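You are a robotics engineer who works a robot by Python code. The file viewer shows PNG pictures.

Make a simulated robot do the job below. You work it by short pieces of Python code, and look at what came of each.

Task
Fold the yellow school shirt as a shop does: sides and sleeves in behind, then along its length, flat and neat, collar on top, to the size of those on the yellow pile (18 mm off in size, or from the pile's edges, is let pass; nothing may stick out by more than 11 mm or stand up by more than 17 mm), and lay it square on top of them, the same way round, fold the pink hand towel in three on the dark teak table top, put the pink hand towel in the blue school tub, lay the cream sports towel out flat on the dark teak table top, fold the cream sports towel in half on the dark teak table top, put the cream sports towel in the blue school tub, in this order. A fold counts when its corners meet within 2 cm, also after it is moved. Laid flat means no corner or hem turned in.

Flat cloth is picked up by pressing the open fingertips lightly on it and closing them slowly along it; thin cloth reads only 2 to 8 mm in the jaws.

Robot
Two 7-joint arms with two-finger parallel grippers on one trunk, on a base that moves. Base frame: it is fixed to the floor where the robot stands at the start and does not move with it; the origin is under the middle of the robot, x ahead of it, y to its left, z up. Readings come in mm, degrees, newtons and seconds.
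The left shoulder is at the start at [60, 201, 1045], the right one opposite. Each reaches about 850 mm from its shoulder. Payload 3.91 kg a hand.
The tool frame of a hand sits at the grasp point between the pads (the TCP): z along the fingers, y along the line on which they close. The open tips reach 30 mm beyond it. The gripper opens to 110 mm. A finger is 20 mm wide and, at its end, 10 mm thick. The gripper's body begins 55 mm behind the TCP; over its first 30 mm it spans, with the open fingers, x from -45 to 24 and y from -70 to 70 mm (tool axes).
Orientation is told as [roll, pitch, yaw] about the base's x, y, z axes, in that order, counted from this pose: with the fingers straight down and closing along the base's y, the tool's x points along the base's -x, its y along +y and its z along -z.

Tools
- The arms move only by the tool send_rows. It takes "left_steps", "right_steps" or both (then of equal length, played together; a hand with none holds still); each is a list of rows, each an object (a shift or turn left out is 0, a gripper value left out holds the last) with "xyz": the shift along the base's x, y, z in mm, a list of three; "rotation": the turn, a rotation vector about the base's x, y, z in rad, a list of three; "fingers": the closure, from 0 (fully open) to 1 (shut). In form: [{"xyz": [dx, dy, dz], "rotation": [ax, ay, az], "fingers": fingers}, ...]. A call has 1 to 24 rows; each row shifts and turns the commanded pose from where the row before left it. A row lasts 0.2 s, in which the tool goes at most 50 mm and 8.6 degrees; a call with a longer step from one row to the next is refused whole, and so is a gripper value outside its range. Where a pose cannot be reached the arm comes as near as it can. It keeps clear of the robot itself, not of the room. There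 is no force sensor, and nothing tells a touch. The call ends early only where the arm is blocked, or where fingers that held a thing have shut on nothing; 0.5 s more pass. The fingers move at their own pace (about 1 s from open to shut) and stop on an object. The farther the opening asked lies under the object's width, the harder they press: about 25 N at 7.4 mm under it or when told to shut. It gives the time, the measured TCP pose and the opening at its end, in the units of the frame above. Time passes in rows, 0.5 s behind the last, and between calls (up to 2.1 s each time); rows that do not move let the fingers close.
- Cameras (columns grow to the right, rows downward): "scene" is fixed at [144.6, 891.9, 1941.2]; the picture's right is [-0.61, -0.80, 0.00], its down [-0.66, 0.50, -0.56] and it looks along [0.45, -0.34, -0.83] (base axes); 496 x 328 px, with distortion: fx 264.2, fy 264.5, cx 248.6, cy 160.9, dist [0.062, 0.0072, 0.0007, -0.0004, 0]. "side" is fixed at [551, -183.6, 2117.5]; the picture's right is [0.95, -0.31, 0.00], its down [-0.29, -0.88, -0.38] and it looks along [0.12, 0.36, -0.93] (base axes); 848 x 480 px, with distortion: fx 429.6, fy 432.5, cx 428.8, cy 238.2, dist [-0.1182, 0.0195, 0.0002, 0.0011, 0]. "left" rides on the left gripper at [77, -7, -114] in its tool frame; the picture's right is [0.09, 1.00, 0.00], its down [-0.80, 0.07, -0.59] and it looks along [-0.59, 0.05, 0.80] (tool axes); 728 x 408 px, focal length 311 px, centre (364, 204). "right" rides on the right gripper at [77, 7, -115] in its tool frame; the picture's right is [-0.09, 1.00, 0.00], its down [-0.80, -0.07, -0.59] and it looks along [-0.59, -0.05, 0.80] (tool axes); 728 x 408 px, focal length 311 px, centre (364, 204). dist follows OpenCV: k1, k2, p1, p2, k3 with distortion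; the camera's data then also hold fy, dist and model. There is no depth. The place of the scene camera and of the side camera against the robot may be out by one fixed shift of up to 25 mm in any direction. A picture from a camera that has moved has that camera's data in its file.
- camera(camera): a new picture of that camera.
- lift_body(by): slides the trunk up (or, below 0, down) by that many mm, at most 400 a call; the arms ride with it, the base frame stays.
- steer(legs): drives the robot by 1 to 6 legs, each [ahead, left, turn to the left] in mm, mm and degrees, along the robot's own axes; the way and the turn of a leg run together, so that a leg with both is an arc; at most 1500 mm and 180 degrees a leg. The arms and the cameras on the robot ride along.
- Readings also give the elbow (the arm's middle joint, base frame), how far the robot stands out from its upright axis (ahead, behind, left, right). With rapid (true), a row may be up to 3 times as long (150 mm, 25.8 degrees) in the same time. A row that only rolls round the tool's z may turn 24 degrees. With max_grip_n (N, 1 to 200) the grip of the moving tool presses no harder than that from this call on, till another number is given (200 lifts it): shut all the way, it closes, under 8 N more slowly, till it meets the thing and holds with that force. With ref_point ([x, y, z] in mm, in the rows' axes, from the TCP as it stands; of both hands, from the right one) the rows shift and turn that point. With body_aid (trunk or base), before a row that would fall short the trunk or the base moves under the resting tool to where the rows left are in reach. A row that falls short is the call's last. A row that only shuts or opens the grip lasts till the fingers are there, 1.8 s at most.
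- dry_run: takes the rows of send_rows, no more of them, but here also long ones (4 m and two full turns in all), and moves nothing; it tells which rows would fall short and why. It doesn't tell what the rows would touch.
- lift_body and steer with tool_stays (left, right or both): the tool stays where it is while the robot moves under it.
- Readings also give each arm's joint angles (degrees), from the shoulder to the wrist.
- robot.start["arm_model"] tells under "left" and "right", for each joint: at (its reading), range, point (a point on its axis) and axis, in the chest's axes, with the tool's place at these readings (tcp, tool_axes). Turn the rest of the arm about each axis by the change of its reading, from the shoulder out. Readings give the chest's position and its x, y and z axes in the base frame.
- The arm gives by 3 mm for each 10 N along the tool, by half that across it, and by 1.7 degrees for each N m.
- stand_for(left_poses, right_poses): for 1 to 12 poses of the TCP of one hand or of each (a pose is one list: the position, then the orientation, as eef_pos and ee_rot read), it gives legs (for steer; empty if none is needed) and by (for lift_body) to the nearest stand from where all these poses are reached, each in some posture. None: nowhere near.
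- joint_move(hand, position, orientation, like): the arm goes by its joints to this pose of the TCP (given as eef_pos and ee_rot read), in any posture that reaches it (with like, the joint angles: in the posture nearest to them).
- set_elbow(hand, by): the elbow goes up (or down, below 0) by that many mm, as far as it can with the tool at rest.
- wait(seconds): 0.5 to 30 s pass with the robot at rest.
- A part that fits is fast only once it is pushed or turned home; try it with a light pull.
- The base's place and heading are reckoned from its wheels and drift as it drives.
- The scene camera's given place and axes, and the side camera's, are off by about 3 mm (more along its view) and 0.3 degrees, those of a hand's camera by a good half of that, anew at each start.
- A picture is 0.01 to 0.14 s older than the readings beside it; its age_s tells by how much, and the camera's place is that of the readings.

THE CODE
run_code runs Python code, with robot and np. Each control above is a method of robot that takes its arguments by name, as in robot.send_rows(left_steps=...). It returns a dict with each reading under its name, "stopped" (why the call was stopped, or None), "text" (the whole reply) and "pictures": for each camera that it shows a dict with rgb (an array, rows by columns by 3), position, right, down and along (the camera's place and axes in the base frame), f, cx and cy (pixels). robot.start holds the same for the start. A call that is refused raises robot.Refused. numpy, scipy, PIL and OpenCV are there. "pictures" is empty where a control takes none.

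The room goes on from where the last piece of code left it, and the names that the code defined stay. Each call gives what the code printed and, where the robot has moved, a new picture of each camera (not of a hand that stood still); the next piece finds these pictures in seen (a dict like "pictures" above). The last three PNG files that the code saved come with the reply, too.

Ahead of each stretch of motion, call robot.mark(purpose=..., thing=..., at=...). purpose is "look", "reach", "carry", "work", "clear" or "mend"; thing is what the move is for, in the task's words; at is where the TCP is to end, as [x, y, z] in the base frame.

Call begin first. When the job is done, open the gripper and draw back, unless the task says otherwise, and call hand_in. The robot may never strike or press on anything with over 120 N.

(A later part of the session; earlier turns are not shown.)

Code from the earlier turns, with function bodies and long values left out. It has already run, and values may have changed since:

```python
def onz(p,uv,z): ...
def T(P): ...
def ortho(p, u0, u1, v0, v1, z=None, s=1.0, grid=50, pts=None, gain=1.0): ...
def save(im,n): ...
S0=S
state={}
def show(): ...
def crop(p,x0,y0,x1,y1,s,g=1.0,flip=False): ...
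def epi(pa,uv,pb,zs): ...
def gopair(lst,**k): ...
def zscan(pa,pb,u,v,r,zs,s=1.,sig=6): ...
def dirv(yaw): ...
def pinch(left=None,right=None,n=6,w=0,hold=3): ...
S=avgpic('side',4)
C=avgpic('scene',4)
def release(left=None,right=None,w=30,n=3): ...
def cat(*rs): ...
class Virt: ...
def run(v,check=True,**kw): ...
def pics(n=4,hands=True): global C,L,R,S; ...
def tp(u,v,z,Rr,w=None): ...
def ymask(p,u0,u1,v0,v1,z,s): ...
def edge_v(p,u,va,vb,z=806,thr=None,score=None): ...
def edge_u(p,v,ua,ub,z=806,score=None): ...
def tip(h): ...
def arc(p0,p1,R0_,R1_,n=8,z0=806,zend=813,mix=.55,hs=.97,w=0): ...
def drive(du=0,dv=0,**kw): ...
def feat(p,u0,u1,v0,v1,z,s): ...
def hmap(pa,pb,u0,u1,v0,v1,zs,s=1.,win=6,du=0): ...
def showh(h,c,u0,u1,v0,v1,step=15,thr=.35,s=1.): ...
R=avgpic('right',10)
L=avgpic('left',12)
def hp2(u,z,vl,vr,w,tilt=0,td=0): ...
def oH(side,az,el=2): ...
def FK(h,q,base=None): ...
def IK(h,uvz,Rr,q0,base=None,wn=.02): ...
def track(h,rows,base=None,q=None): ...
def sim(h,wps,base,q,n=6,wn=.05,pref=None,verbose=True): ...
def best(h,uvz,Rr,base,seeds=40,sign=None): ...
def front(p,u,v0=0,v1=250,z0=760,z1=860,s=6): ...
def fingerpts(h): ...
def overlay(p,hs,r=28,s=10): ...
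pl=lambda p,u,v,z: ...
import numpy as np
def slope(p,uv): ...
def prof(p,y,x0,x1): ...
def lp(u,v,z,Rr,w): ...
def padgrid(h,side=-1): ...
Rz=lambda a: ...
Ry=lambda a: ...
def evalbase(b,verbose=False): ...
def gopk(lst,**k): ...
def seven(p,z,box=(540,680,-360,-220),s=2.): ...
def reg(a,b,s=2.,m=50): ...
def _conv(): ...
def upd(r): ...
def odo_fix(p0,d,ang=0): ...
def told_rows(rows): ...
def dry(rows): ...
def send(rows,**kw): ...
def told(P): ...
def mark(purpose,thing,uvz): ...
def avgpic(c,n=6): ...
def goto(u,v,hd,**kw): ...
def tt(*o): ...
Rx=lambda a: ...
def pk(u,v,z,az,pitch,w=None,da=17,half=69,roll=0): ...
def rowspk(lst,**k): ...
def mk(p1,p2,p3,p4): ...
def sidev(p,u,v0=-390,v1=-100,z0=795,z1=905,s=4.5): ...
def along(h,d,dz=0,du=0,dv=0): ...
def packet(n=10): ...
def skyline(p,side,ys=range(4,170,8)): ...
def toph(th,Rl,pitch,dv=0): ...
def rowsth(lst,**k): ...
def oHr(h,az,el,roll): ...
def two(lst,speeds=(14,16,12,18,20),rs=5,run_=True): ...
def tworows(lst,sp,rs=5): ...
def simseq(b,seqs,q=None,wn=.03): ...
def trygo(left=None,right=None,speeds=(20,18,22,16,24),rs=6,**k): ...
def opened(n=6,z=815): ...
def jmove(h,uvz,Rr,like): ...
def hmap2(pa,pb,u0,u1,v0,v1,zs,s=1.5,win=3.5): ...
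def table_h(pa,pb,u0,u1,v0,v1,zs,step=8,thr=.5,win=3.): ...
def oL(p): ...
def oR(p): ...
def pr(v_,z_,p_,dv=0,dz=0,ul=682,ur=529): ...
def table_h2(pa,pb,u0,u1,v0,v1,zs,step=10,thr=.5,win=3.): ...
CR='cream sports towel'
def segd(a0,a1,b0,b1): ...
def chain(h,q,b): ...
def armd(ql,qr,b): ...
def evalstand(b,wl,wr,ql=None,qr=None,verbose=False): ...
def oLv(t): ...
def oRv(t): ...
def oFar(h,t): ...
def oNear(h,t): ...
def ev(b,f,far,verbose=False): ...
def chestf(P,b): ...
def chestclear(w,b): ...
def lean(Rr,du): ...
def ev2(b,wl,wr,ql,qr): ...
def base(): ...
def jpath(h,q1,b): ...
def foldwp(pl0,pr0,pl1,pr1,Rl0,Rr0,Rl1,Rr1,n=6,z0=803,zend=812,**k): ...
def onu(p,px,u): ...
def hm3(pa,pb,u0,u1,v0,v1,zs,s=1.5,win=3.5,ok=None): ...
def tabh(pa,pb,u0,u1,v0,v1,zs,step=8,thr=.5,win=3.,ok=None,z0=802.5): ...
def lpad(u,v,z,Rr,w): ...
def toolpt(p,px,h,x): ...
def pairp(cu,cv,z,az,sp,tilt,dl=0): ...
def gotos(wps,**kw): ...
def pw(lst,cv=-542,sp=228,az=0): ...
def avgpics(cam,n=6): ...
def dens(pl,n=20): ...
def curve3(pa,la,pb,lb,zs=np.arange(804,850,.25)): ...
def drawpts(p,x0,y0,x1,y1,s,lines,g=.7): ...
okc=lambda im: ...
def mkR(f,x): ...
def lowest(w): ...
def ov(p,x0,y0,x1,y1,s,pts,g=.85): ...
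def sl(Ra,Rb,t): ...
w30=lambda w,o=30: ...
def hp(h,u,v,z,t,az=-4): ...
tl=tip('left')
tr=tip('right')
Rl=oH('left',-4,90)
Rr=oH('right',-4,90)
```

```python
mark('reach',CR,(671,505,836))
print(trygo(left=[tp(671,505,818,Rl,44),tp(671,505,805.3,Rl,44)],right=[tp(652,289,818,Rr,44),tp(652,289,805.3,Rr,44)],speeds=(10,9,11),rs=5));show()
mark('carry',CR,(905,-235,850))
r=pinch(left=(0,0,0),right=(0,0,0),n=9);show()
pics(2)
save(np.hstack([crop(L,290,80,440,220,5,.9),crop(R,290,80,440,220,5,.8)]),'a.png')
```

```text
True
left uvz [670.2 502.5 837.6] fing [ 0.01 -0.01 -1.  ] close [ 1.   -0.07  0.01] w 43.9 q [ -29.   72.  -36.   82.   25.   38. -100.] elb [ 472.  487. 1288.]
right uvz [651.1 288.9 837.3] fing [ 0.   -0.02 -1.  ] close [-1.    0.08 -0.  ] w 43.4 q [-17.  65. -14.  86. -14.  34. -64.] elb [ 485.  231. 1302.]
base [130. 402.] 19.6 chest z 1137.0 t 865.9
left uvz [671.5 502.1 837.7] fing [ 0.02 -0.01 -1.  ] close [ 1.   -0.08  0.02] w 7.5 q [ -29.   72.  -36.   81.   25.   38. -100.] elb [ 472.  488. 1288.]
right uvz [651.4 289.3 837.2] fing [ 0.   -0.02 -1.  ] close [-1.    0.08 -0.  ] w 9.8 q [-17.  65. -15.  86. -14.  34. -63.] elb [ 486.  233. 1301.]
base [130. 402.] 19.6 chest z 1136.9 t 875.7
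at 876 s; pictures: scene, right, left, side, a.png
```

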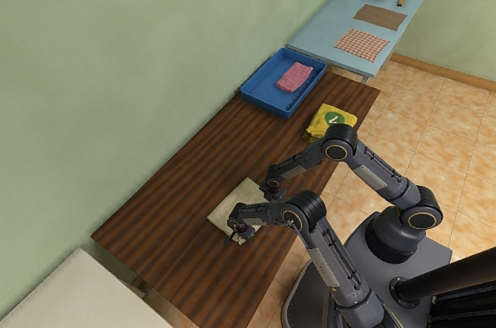

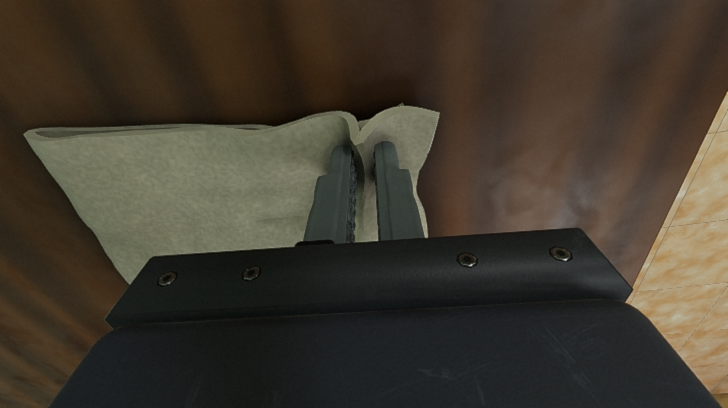

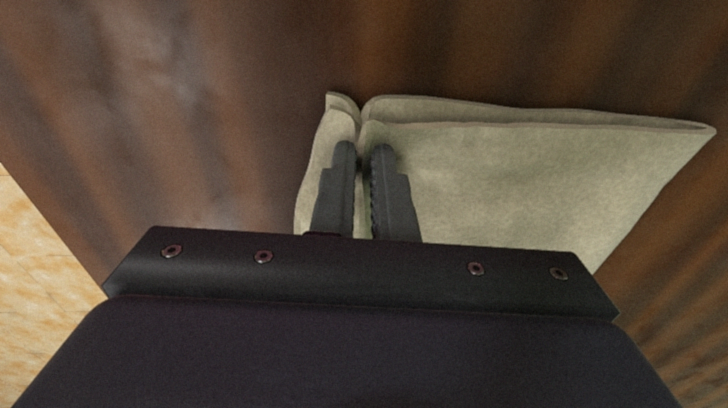

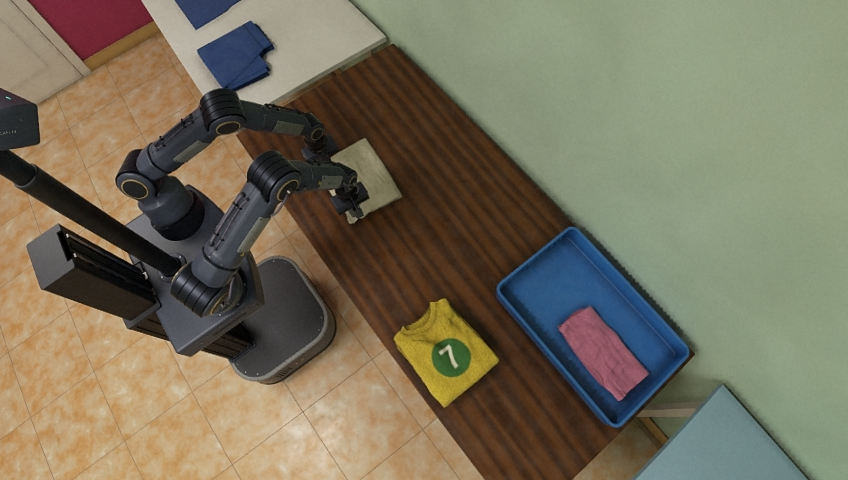

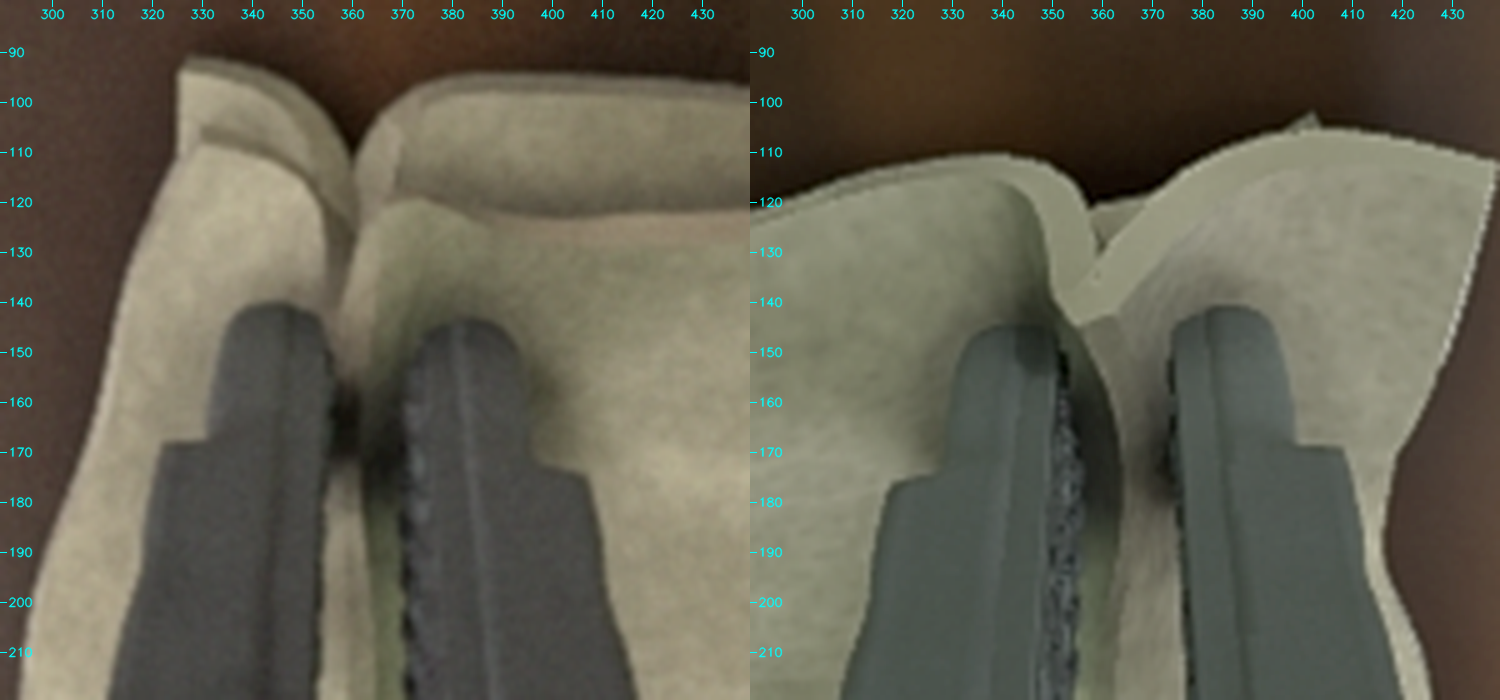

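```python
print(trygo(left=[tp(678,504,842,Rl,0)],right=[tp(659,290,842,Rr,0)],speeds=(9,10,8),rs=5));show()
pics(2)
save(np.hstack([crop(L,280,60,450,220,4.5,.9),crop(R,280,60,450,220,4.5,.8)]),'a.png');save(crop(S,300,140,400,235,8),'b.png')
```

```text
True
left uvz [677.9 501.8 872.2] fing [ 0.01 -0.01 -1.  ] close [ 1.   -0.08  0.01] w 6.1 q [ -32.   69.  -39.   81.   25.   42. -100.] elb [ 460.  485. 1307.]
right uvz [657.6 290.3 871.3] fing [-0.   -0.02 -1.  ] close [-1.    0.08  0.  ] w 8.5 q [-18.  61. -15.  86. -13.  39. -64.] elb [ 472.  229. 1322.]
base [130. 402.] 19.6 chest z 1136.6 t 877.4
at 877 s; pictures: scene, right, left, side, a.png, b.png
```

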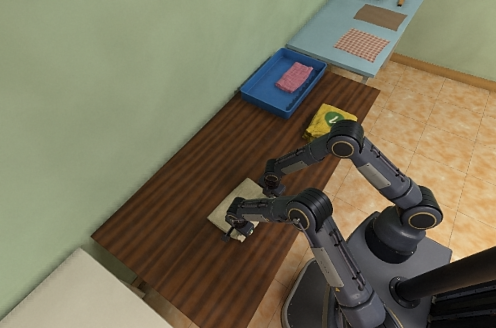

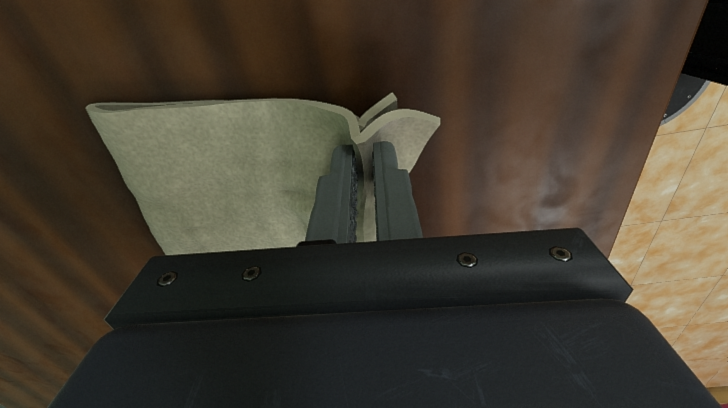

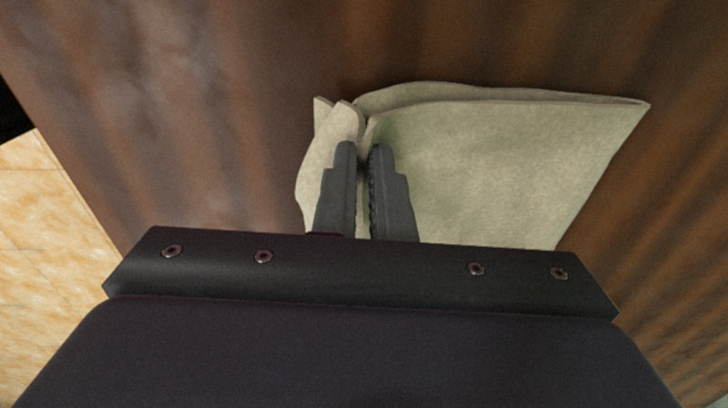

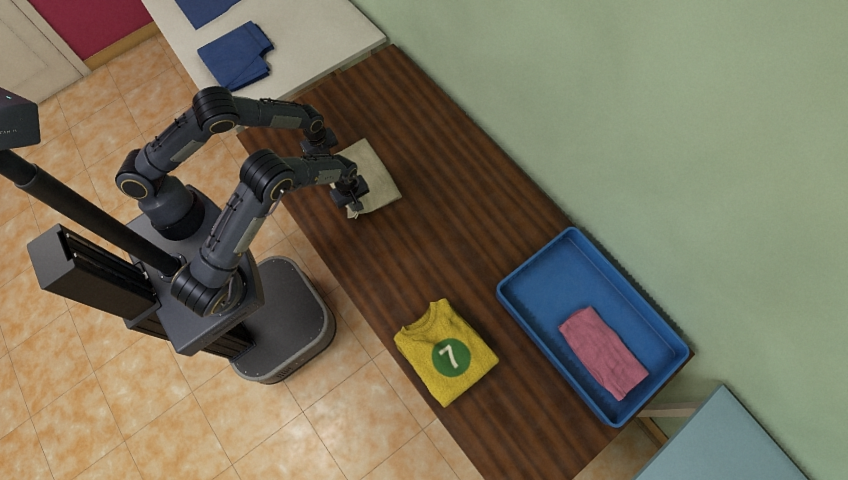

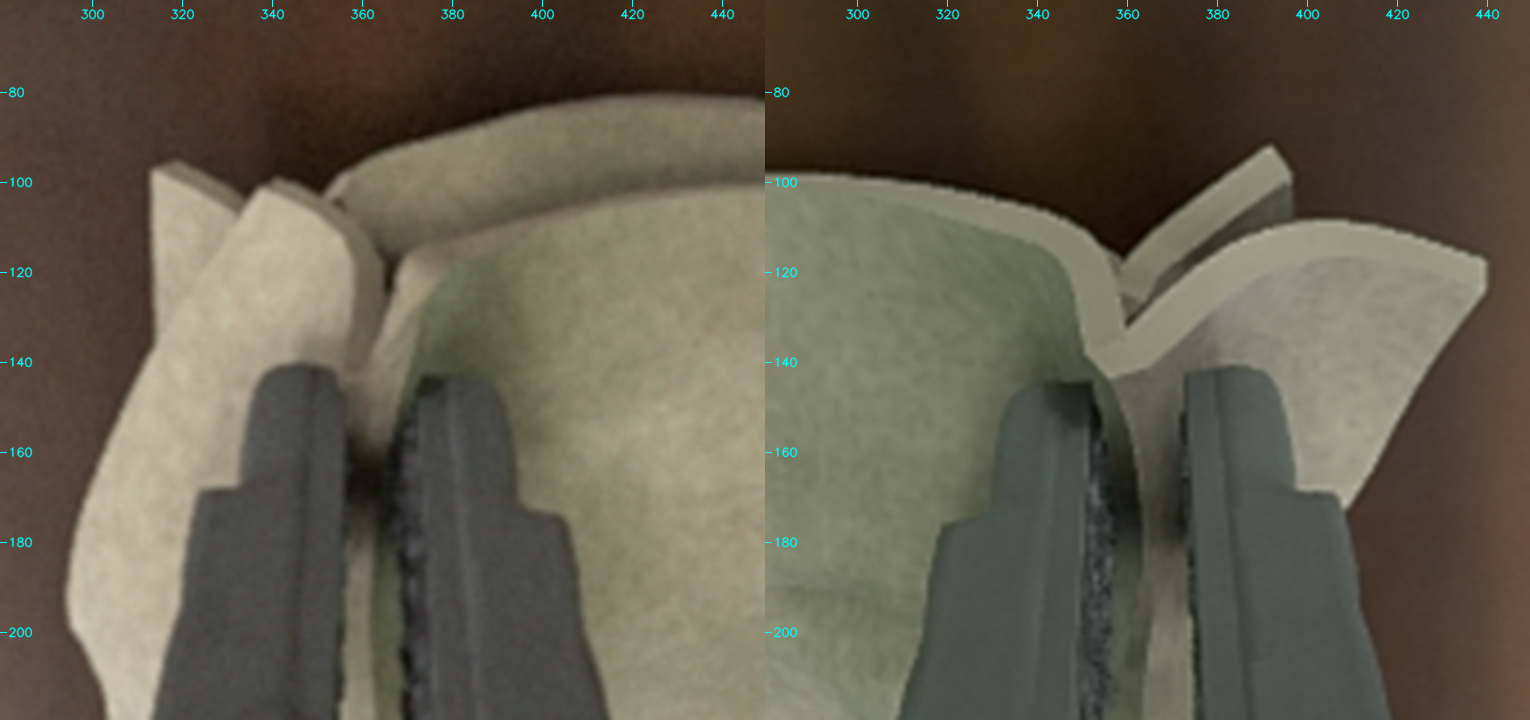

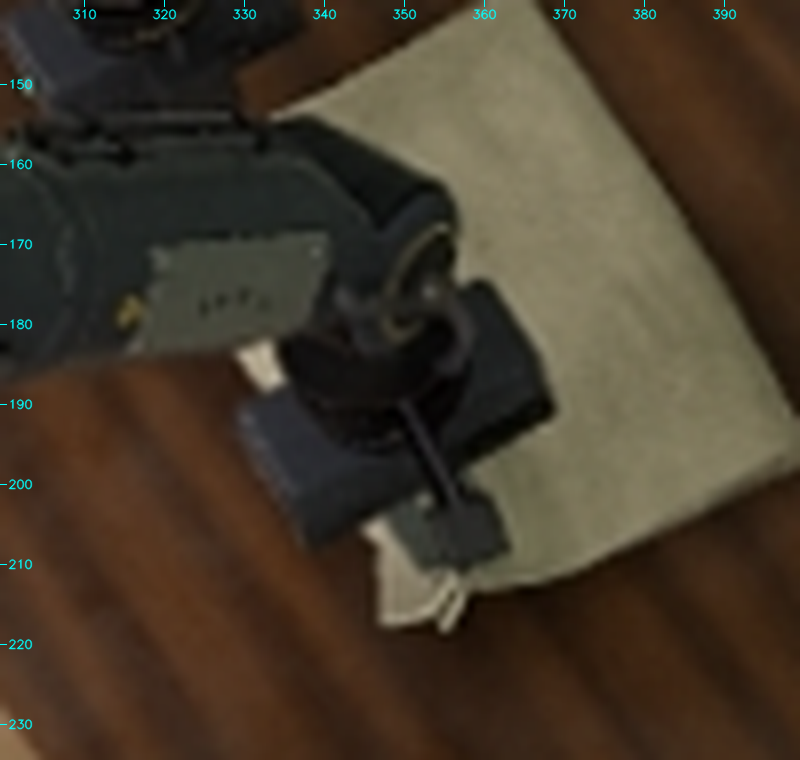

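```python
L1=L
print(trygo(left=[tp(712,502,888,Rl,0)],right=[tp(693,288.5,888,Rr,0)],speeds=(11,10,12),rs=5));show()
pics(2)
save(np.hstack([crop(L,260,40,470,220,3.8,.9),crop(R,260,40,470,220,3.8,.8)]),'a.png');save(crop(C,195,165,285,255,9),'b.png')
```

```text
True
left uvz [711.  499.4 918.8] fing [ 0.01 -0.01 -1.  ] close [ 1.   -0.08  0.01] w 6.1 q [-32.  68. -40.  73.  23.  52. -97.] elb [ 457.  490. 1315.]
right uvz [692.3 288.4 918. ] fing [-0.01 -0.02 -1.  ] close [-1.    0.08  0.  ] w 8.5 q [-18.  59. -14.  77. -12.  49. -66.] elb [ 468.  220. 1331.]
base [130. 402.] 19.6 chest z 1136.6 t 879.2
at 879 s; pictures: scene, right, left, side, a.png, b.png
```

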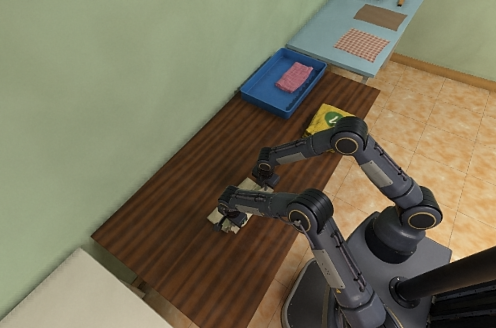

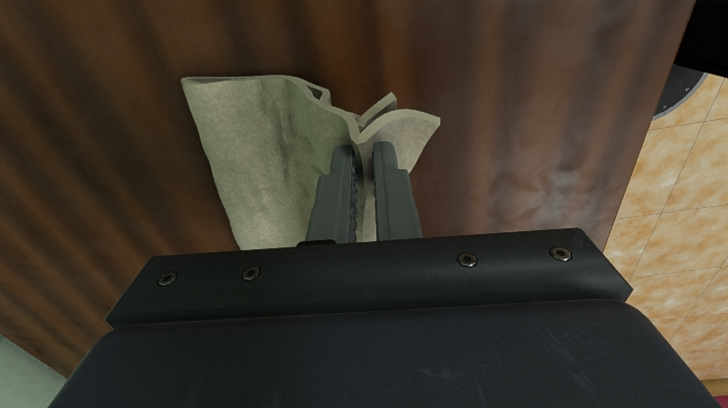

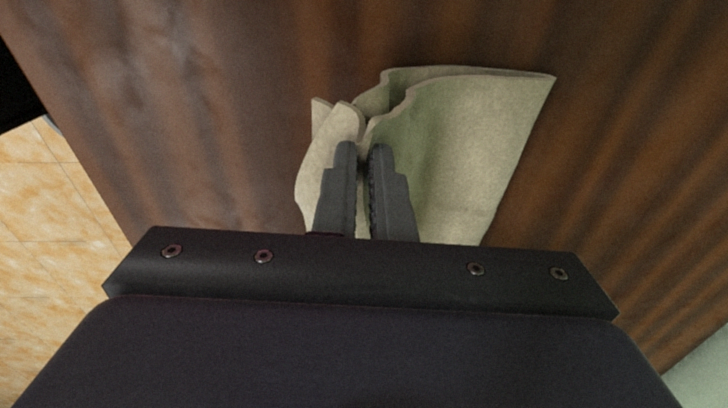

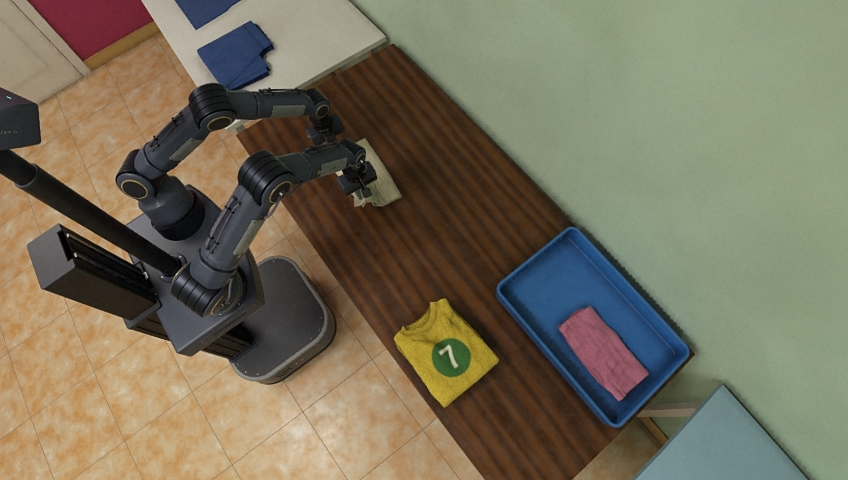

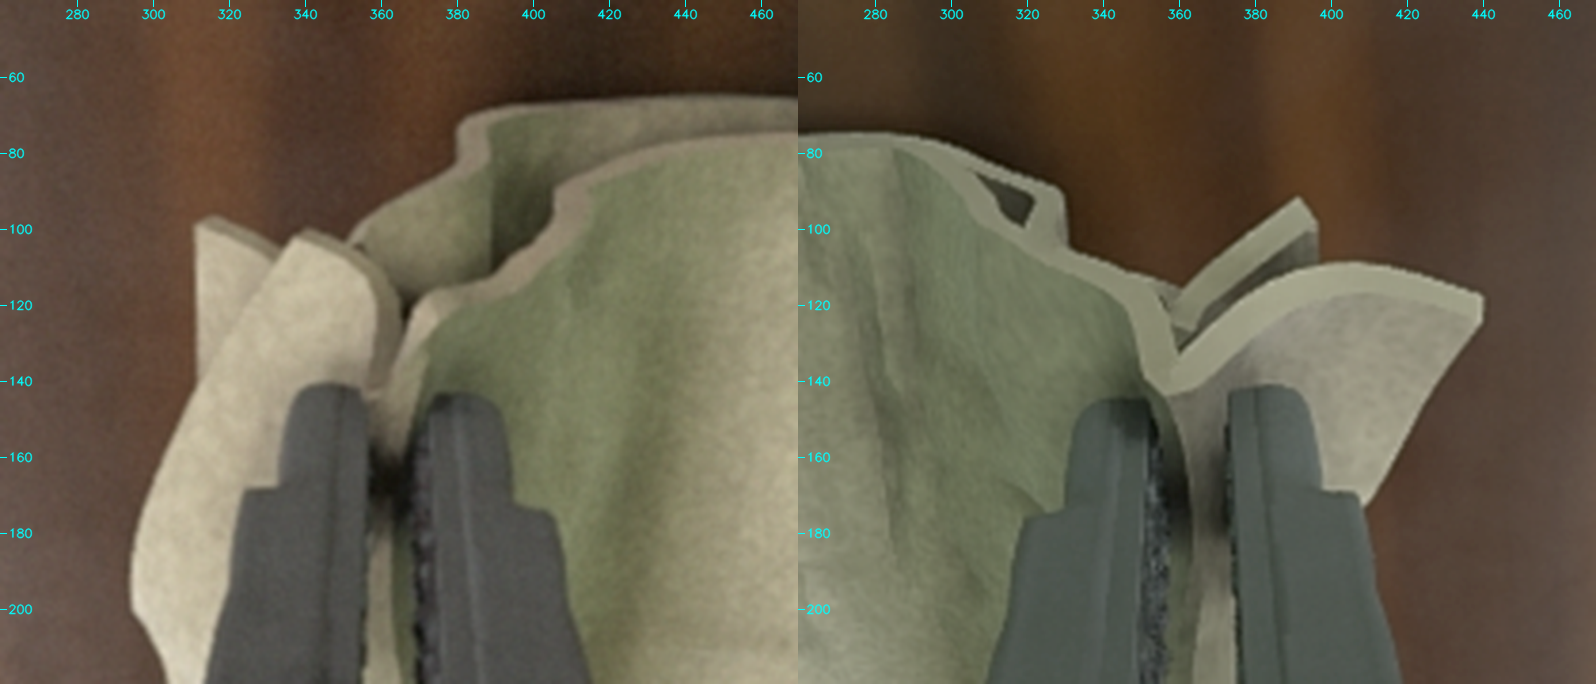

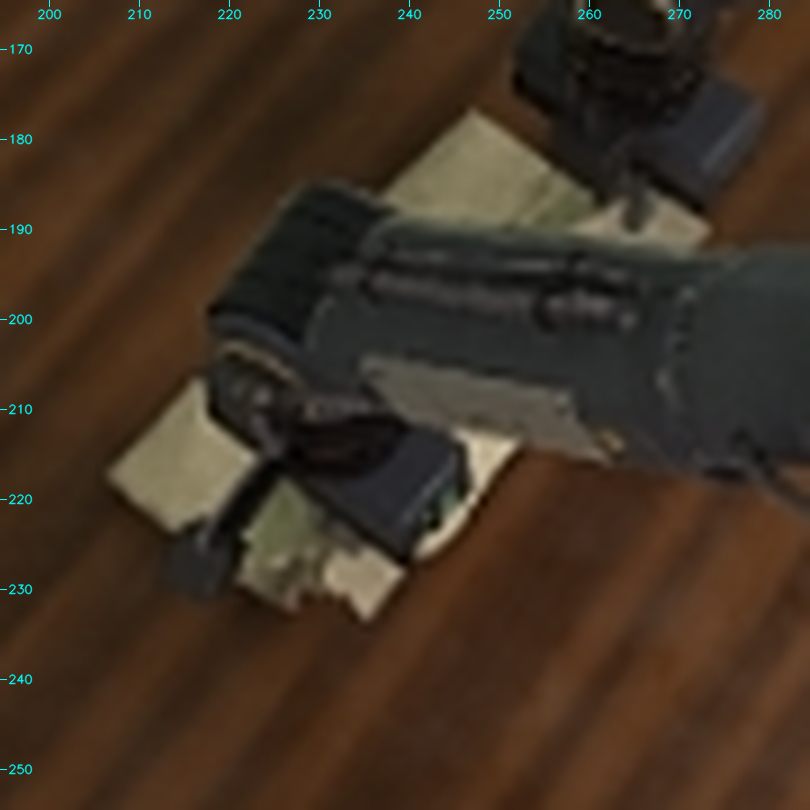

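```python
l1,r1=pairp(755,396,975,-3,213,4);l2,r2=pairp(745,400,1085,0,213,10)
print(trygo(left=[l1,l2],right=[r1,r2],speeds=(20,18,22),rs=5));show()
pics(1);La=L;Ra=R
r=drive(288-base()[0],-350-base()[1]);print(r.get('stopped'),base());show()
pics(1)
save(np.hstack([La['rgb'][:240,250:520],Ra['rgb'][:240,210:480]]).repeat(3,0).repeat(3,1),'a.png')
a=ortho(S0,780,1200,-760,-160,z=862,s=1.2);b=ortho(L,780,1200,-760,-160,z=862,s=1.2,gain=1.3);c=ortho(R,780,1200,-760,-160,z=862,s=1.2,gain=1.3)
save(np.hstack([b,c]),'b.png')
```

```text
True
left uvz [ 739.   503.4 1114.8] fing [ 0.18 -0.   -0.98] close [ 0.98 -0.    0.18] w 4.9 q [-41.  53. -49.  66.  18.  66. -90.] elb [ 395.  505. 1390.]
right uvz [ 739.   293.2 1114. ] fing [ 0.17 -0.02 -0.99] close [-0.99  0.01 -0.17] w 8.2 q [-24.  46. -14.  65. -14.  67. -71.] elb [ 412.  209. 1394.]
base [130. 402.] 19.6 chest z 1137.3 t 882.1
None (290.2918787572776, -345.8083496374446, 1135, 0.10000000000000142)
left uvz [ 896.  -237.7 1115. ] fing [ 0.18 -0.01 -0.98] close [ 0.98 -0.    0.18] w 4.9 q [-41.  52. -49.  66.  18.  66. -90.] elb [ 552. -236. 1391.]
right uvz [ 896.3 -447.8 1114.1] fing [ 0.17 -0.02 -0.99] close [-0.99  0.01 -0.17] w 8.2 q [-24.  46. -14.  65. -14.  67. -71.] elb [ 569. -534. 1394.]
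base [ 290. -346.] 19.6 chest z 1137.3 t 888.4
at 889 s; pictures: scene, right, left, side, a.png, b.png
```

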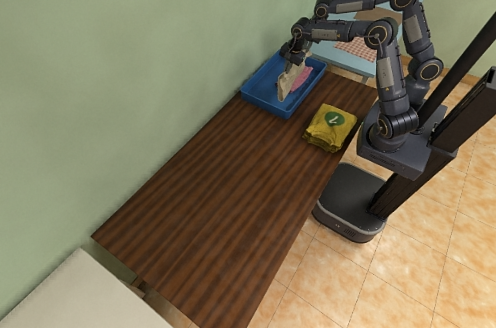

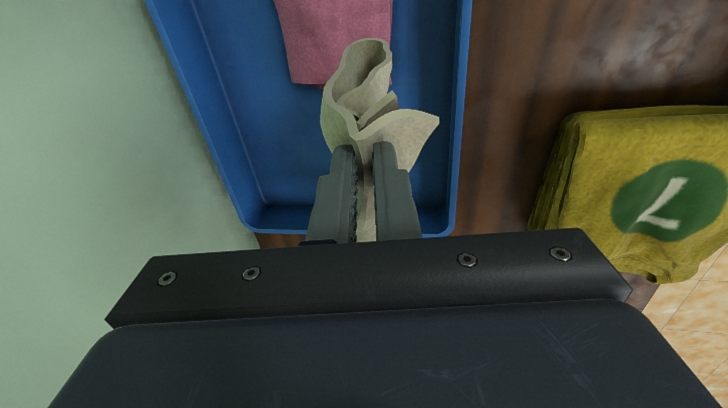

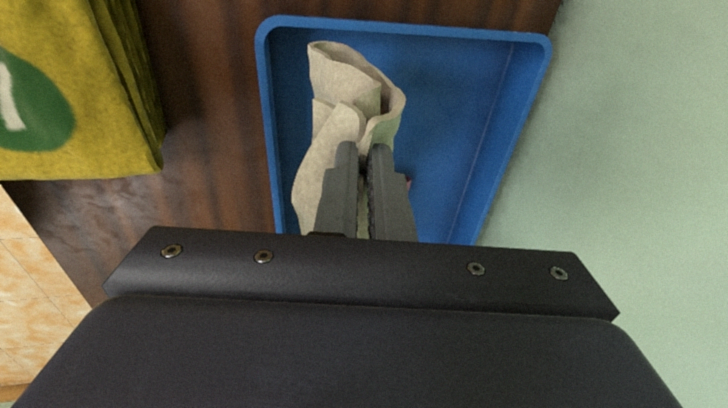

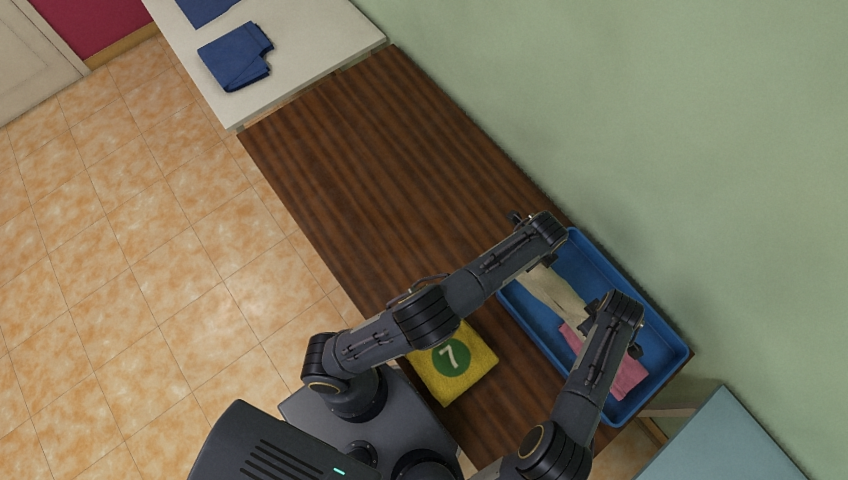

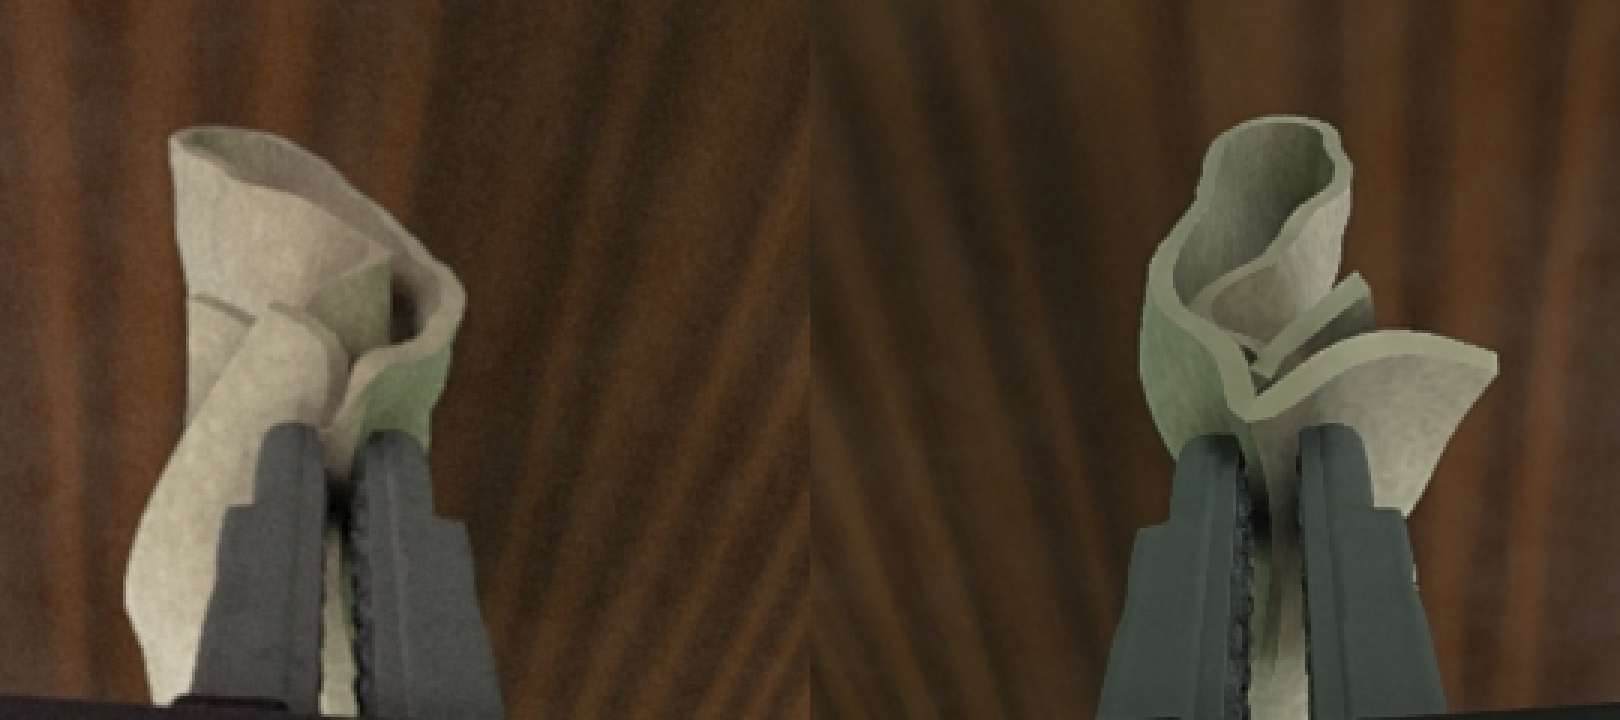

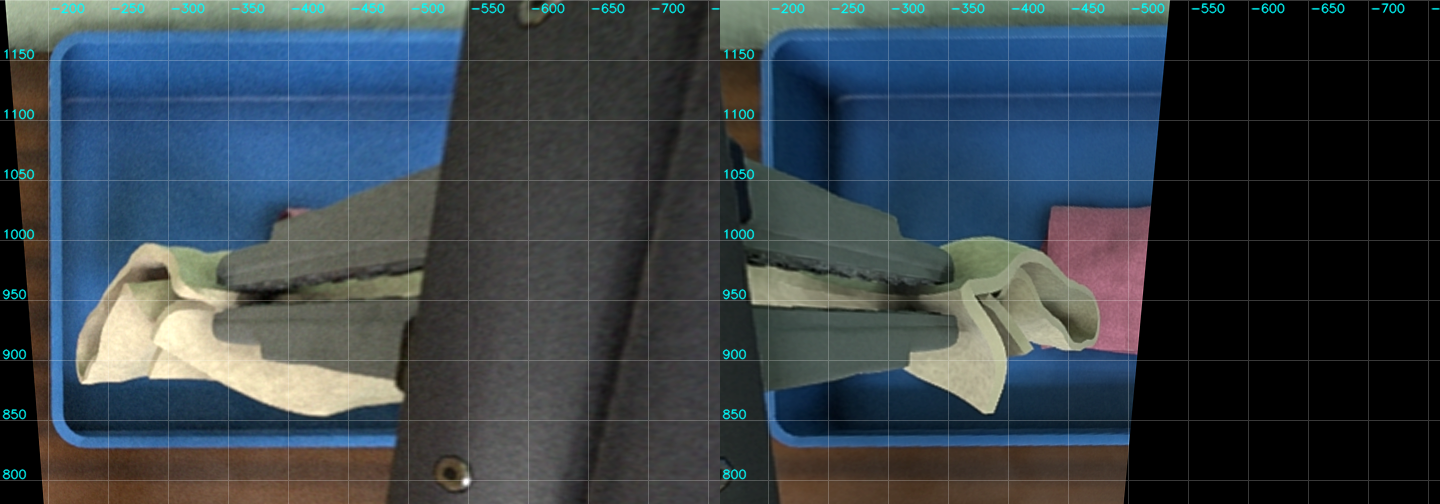

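```python
odo_fix((900,-340),(0,10),0)
pics(1)
print([np.round(T(onz(L,(311,46),z))) for z in (890,905,920)],[np.round(T(onz(R,(372,41),z))) for z in (890,905,920)])
cv=-352
A=[pairp(u,v,z,0,211,t) for u,z,t,v in [(1010,1070,27,-344),(1100,1030,42,cv),(1118,1008,45,cv)]]
print(ev2(base(),[a[0] for a in A],[a[1] for a in A],np.array(state['left_joint angles']),np.array(state['right_joint angles'])))
print(trygo(left=[a[0] for a in A],right=[a[1] for a in A],speeds=(20,18,22),rs=5));show()
pics(1)
save(np.hstack([L['rgb'][:240,150:450],R['rgb'][:240,280:580]]).repeat(3,0).repeat(3,1),'a.png');save(crop(C,230,20,330,125,8),'b.png');save(crop(S,530,200,680,350,6),'c.png')
```

```text
[array([ 883., -214.,  890.]), array([ 883., -211.,  905.]), array([ 882., -208.,  920.])] [array([ 924., -467.,  890.]), array([ 921., -469.,  905.]), array([ 919., -471.,  920.])]
[(0.0, 211, 52, 401), (0.0, 211, 41, 457), (0.0, 211, 38, 469)]
True
left uvz [1096.3 -250.7 1028.9] fing [ 0.71 -0.   -0.7 ] close [0.7  0.   0.71] w 4.5 q [-25.  77. -46.  40.  22.  29. -86.] elb [ 646. -237. 1259.]
right uvz [1095.8 -458.5 1028.1] fing [ 0.7  -0.02 -0.71] close [-0.71  0.01 -0.7 ] w 7.8 q [-14.  69. -17.  43. -20.  28. -68.] elb [ 657. -503. 1276.]
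base [ 290. -336.] 19.6 chest z 1137.0 t 892.9
at 894 s; pictures: scene, right, left, side, a.png, b.png, c.png
```

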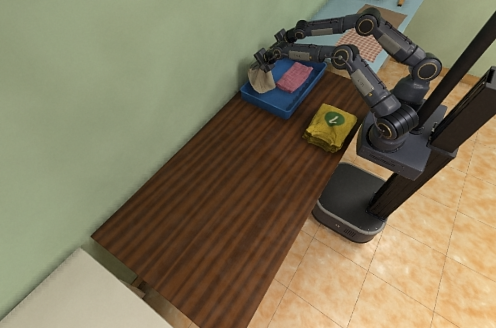

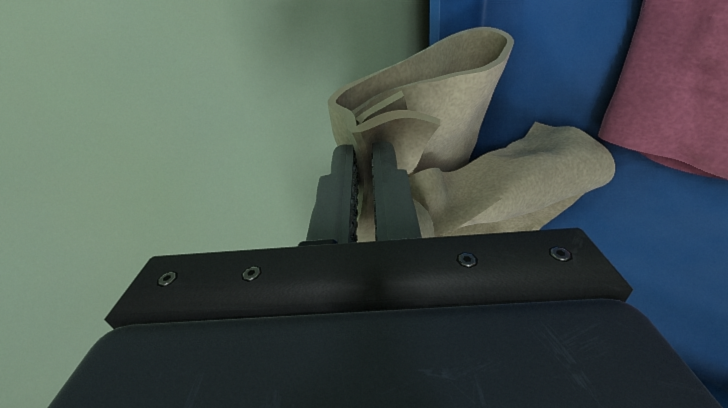

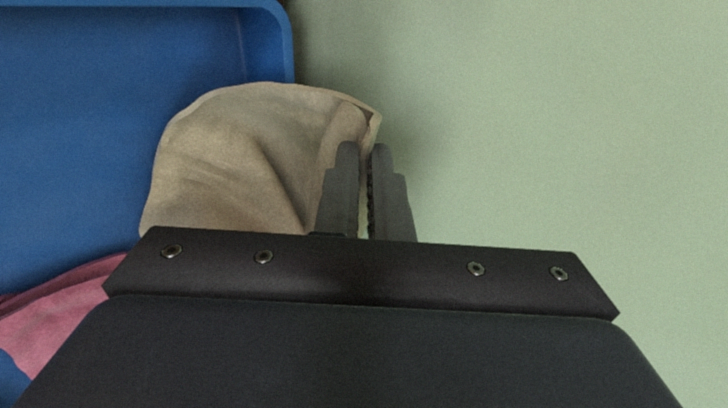

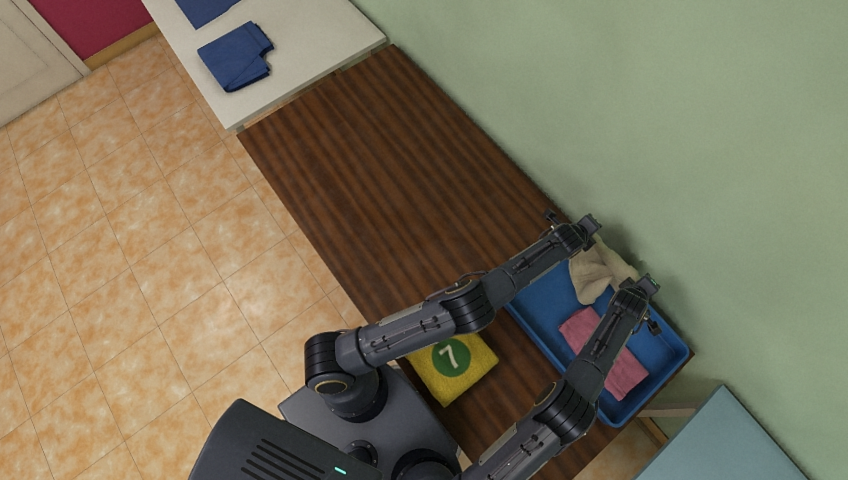

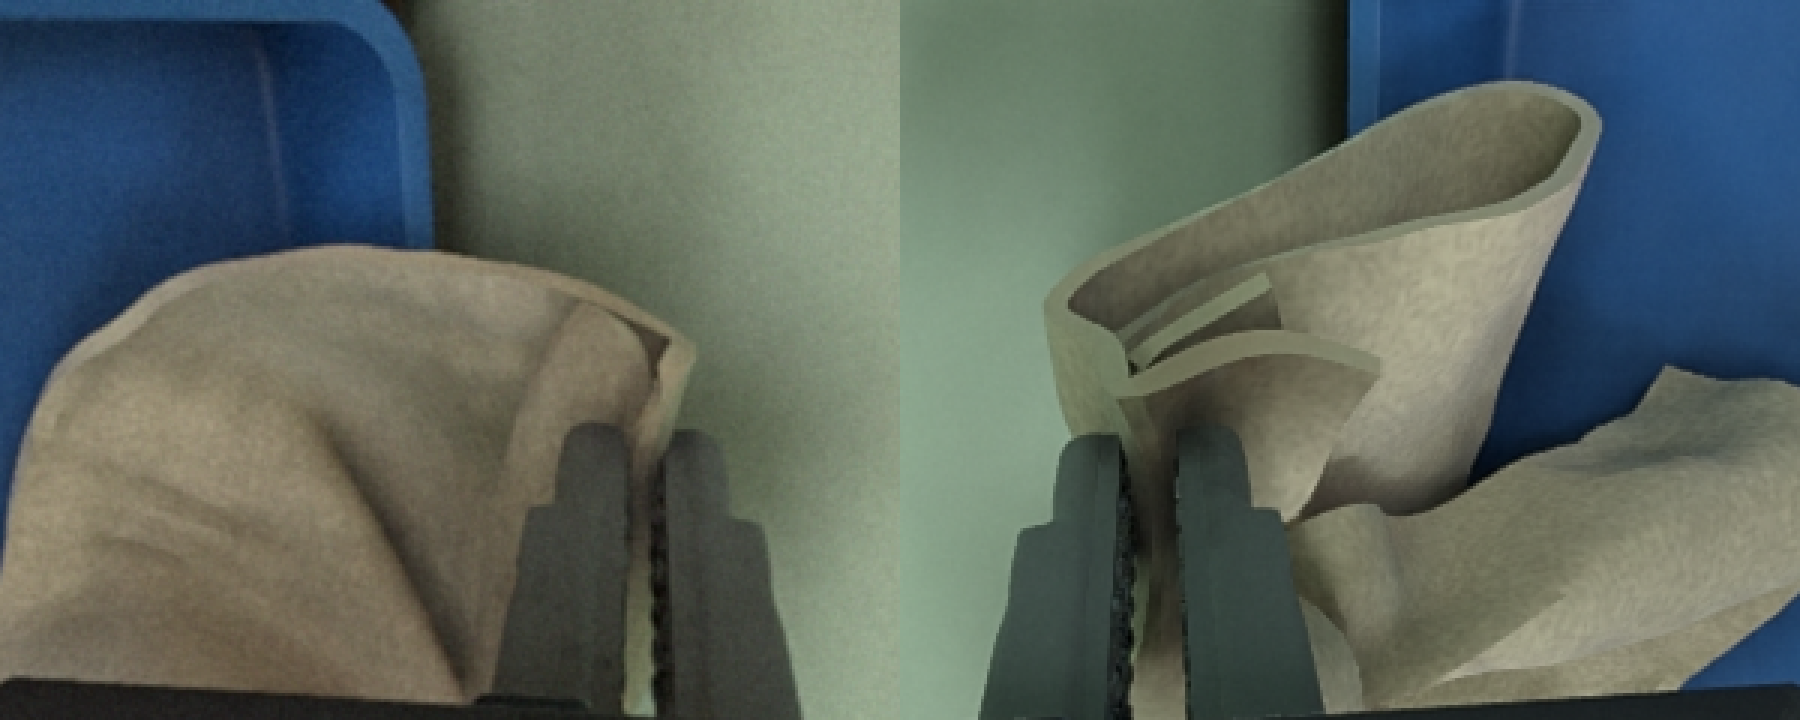

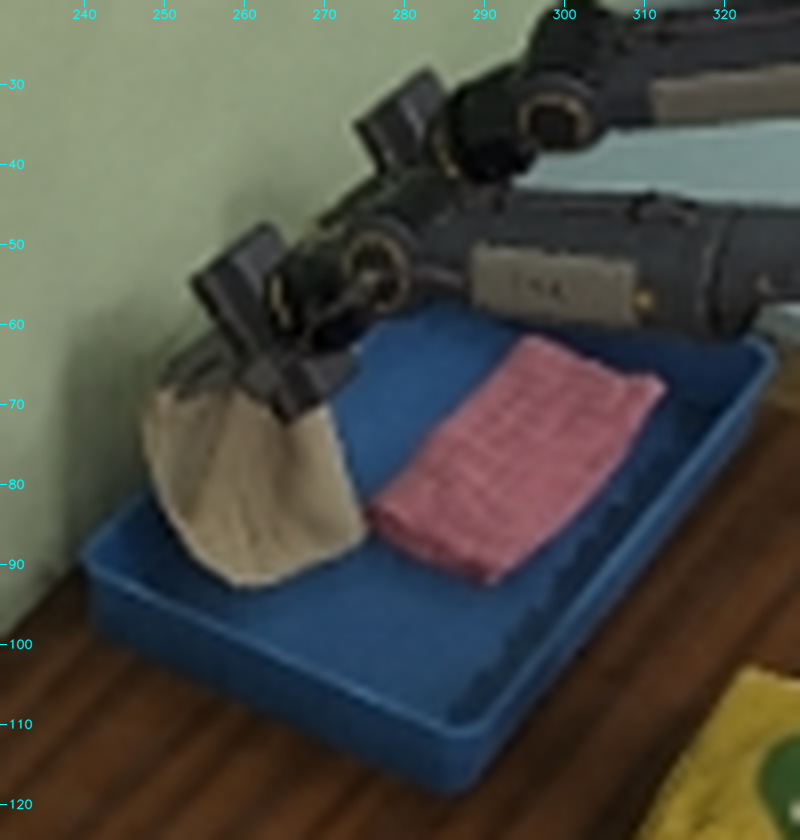

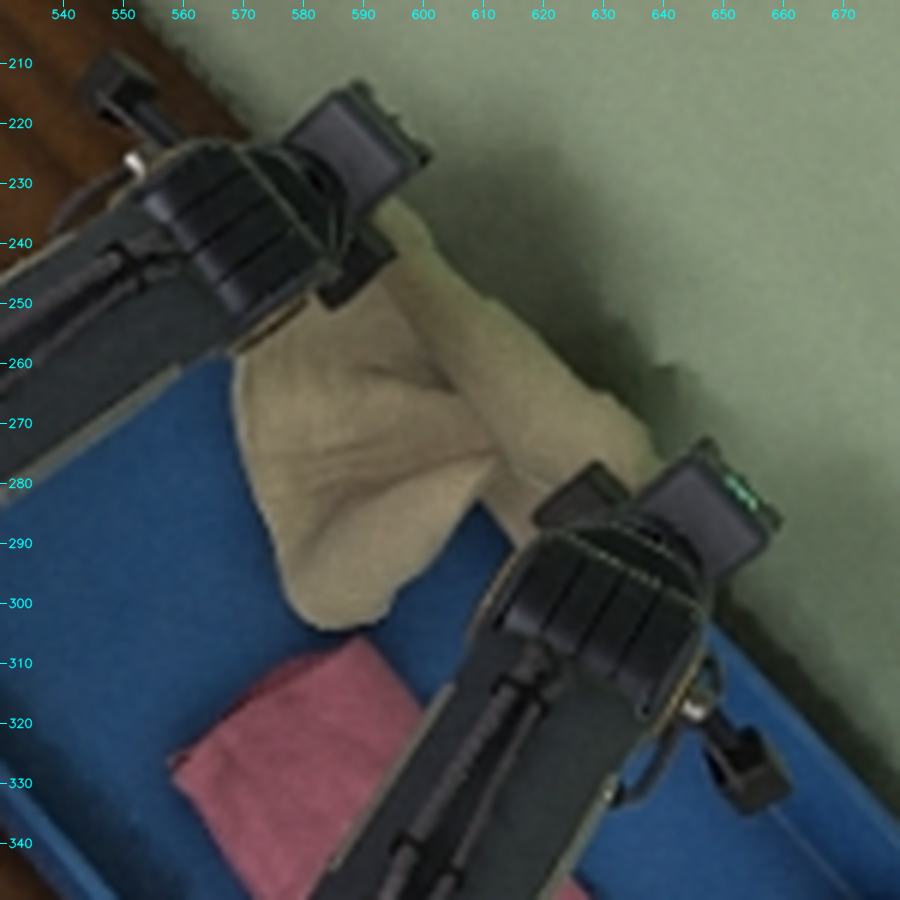

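```python
mark('mend',CR,(880,-246,1265))
A=[pairp(u,v,z,0,211,t) for u,z,t,v in [(1108,1090,48,cv),(1085,1170,52,cv),(1010,1230,53,cv),(905,1250,52,-345)]]
print(ev2(base(),[a[0] for a in A],[a[1] for a in A],np.array(state['left_joint angles']),np.array(state['right_joint angles'])))
print(trygo(left=[a[0] for a in A],right=[a[1] for a in A],speeds=(22,20,24),rs=5));show()
pics(1)
save(crop(C,230,0,350,125,7),'b.png');save(crop(S,480,180,680,400,4),'c.png')
```

```text
[(0.0, 210, 42, 454), (0.0, 210, 49, 425), (0.0, 211, 67, 349), (0.0, 211, 88, 291)]
True
left uvz [ 880.6 -242.8 1268.3] fing [ 0.79 -0.   -0.61] close [ 0.61 -0.    0.79] w 4.4 q [-72.  37. -70.  90.  10.  26. -83.] elb [ 411. -225. 1457.]
right uvz [ 879.8 -451.4 1267.8] fing [ 0.78 -0.01 -0.62] close [-0.62  0.01 -0.78] w 7.7 q [-52.  23. -36.  90. -37.  31. -50.] elb [ 430. -547. 1466.]
base [ 290. -336.] 19.6 chest z 1137.2 t 897.5
at 900 s; pictures: scene, right, left, side, b.png, c.png
```

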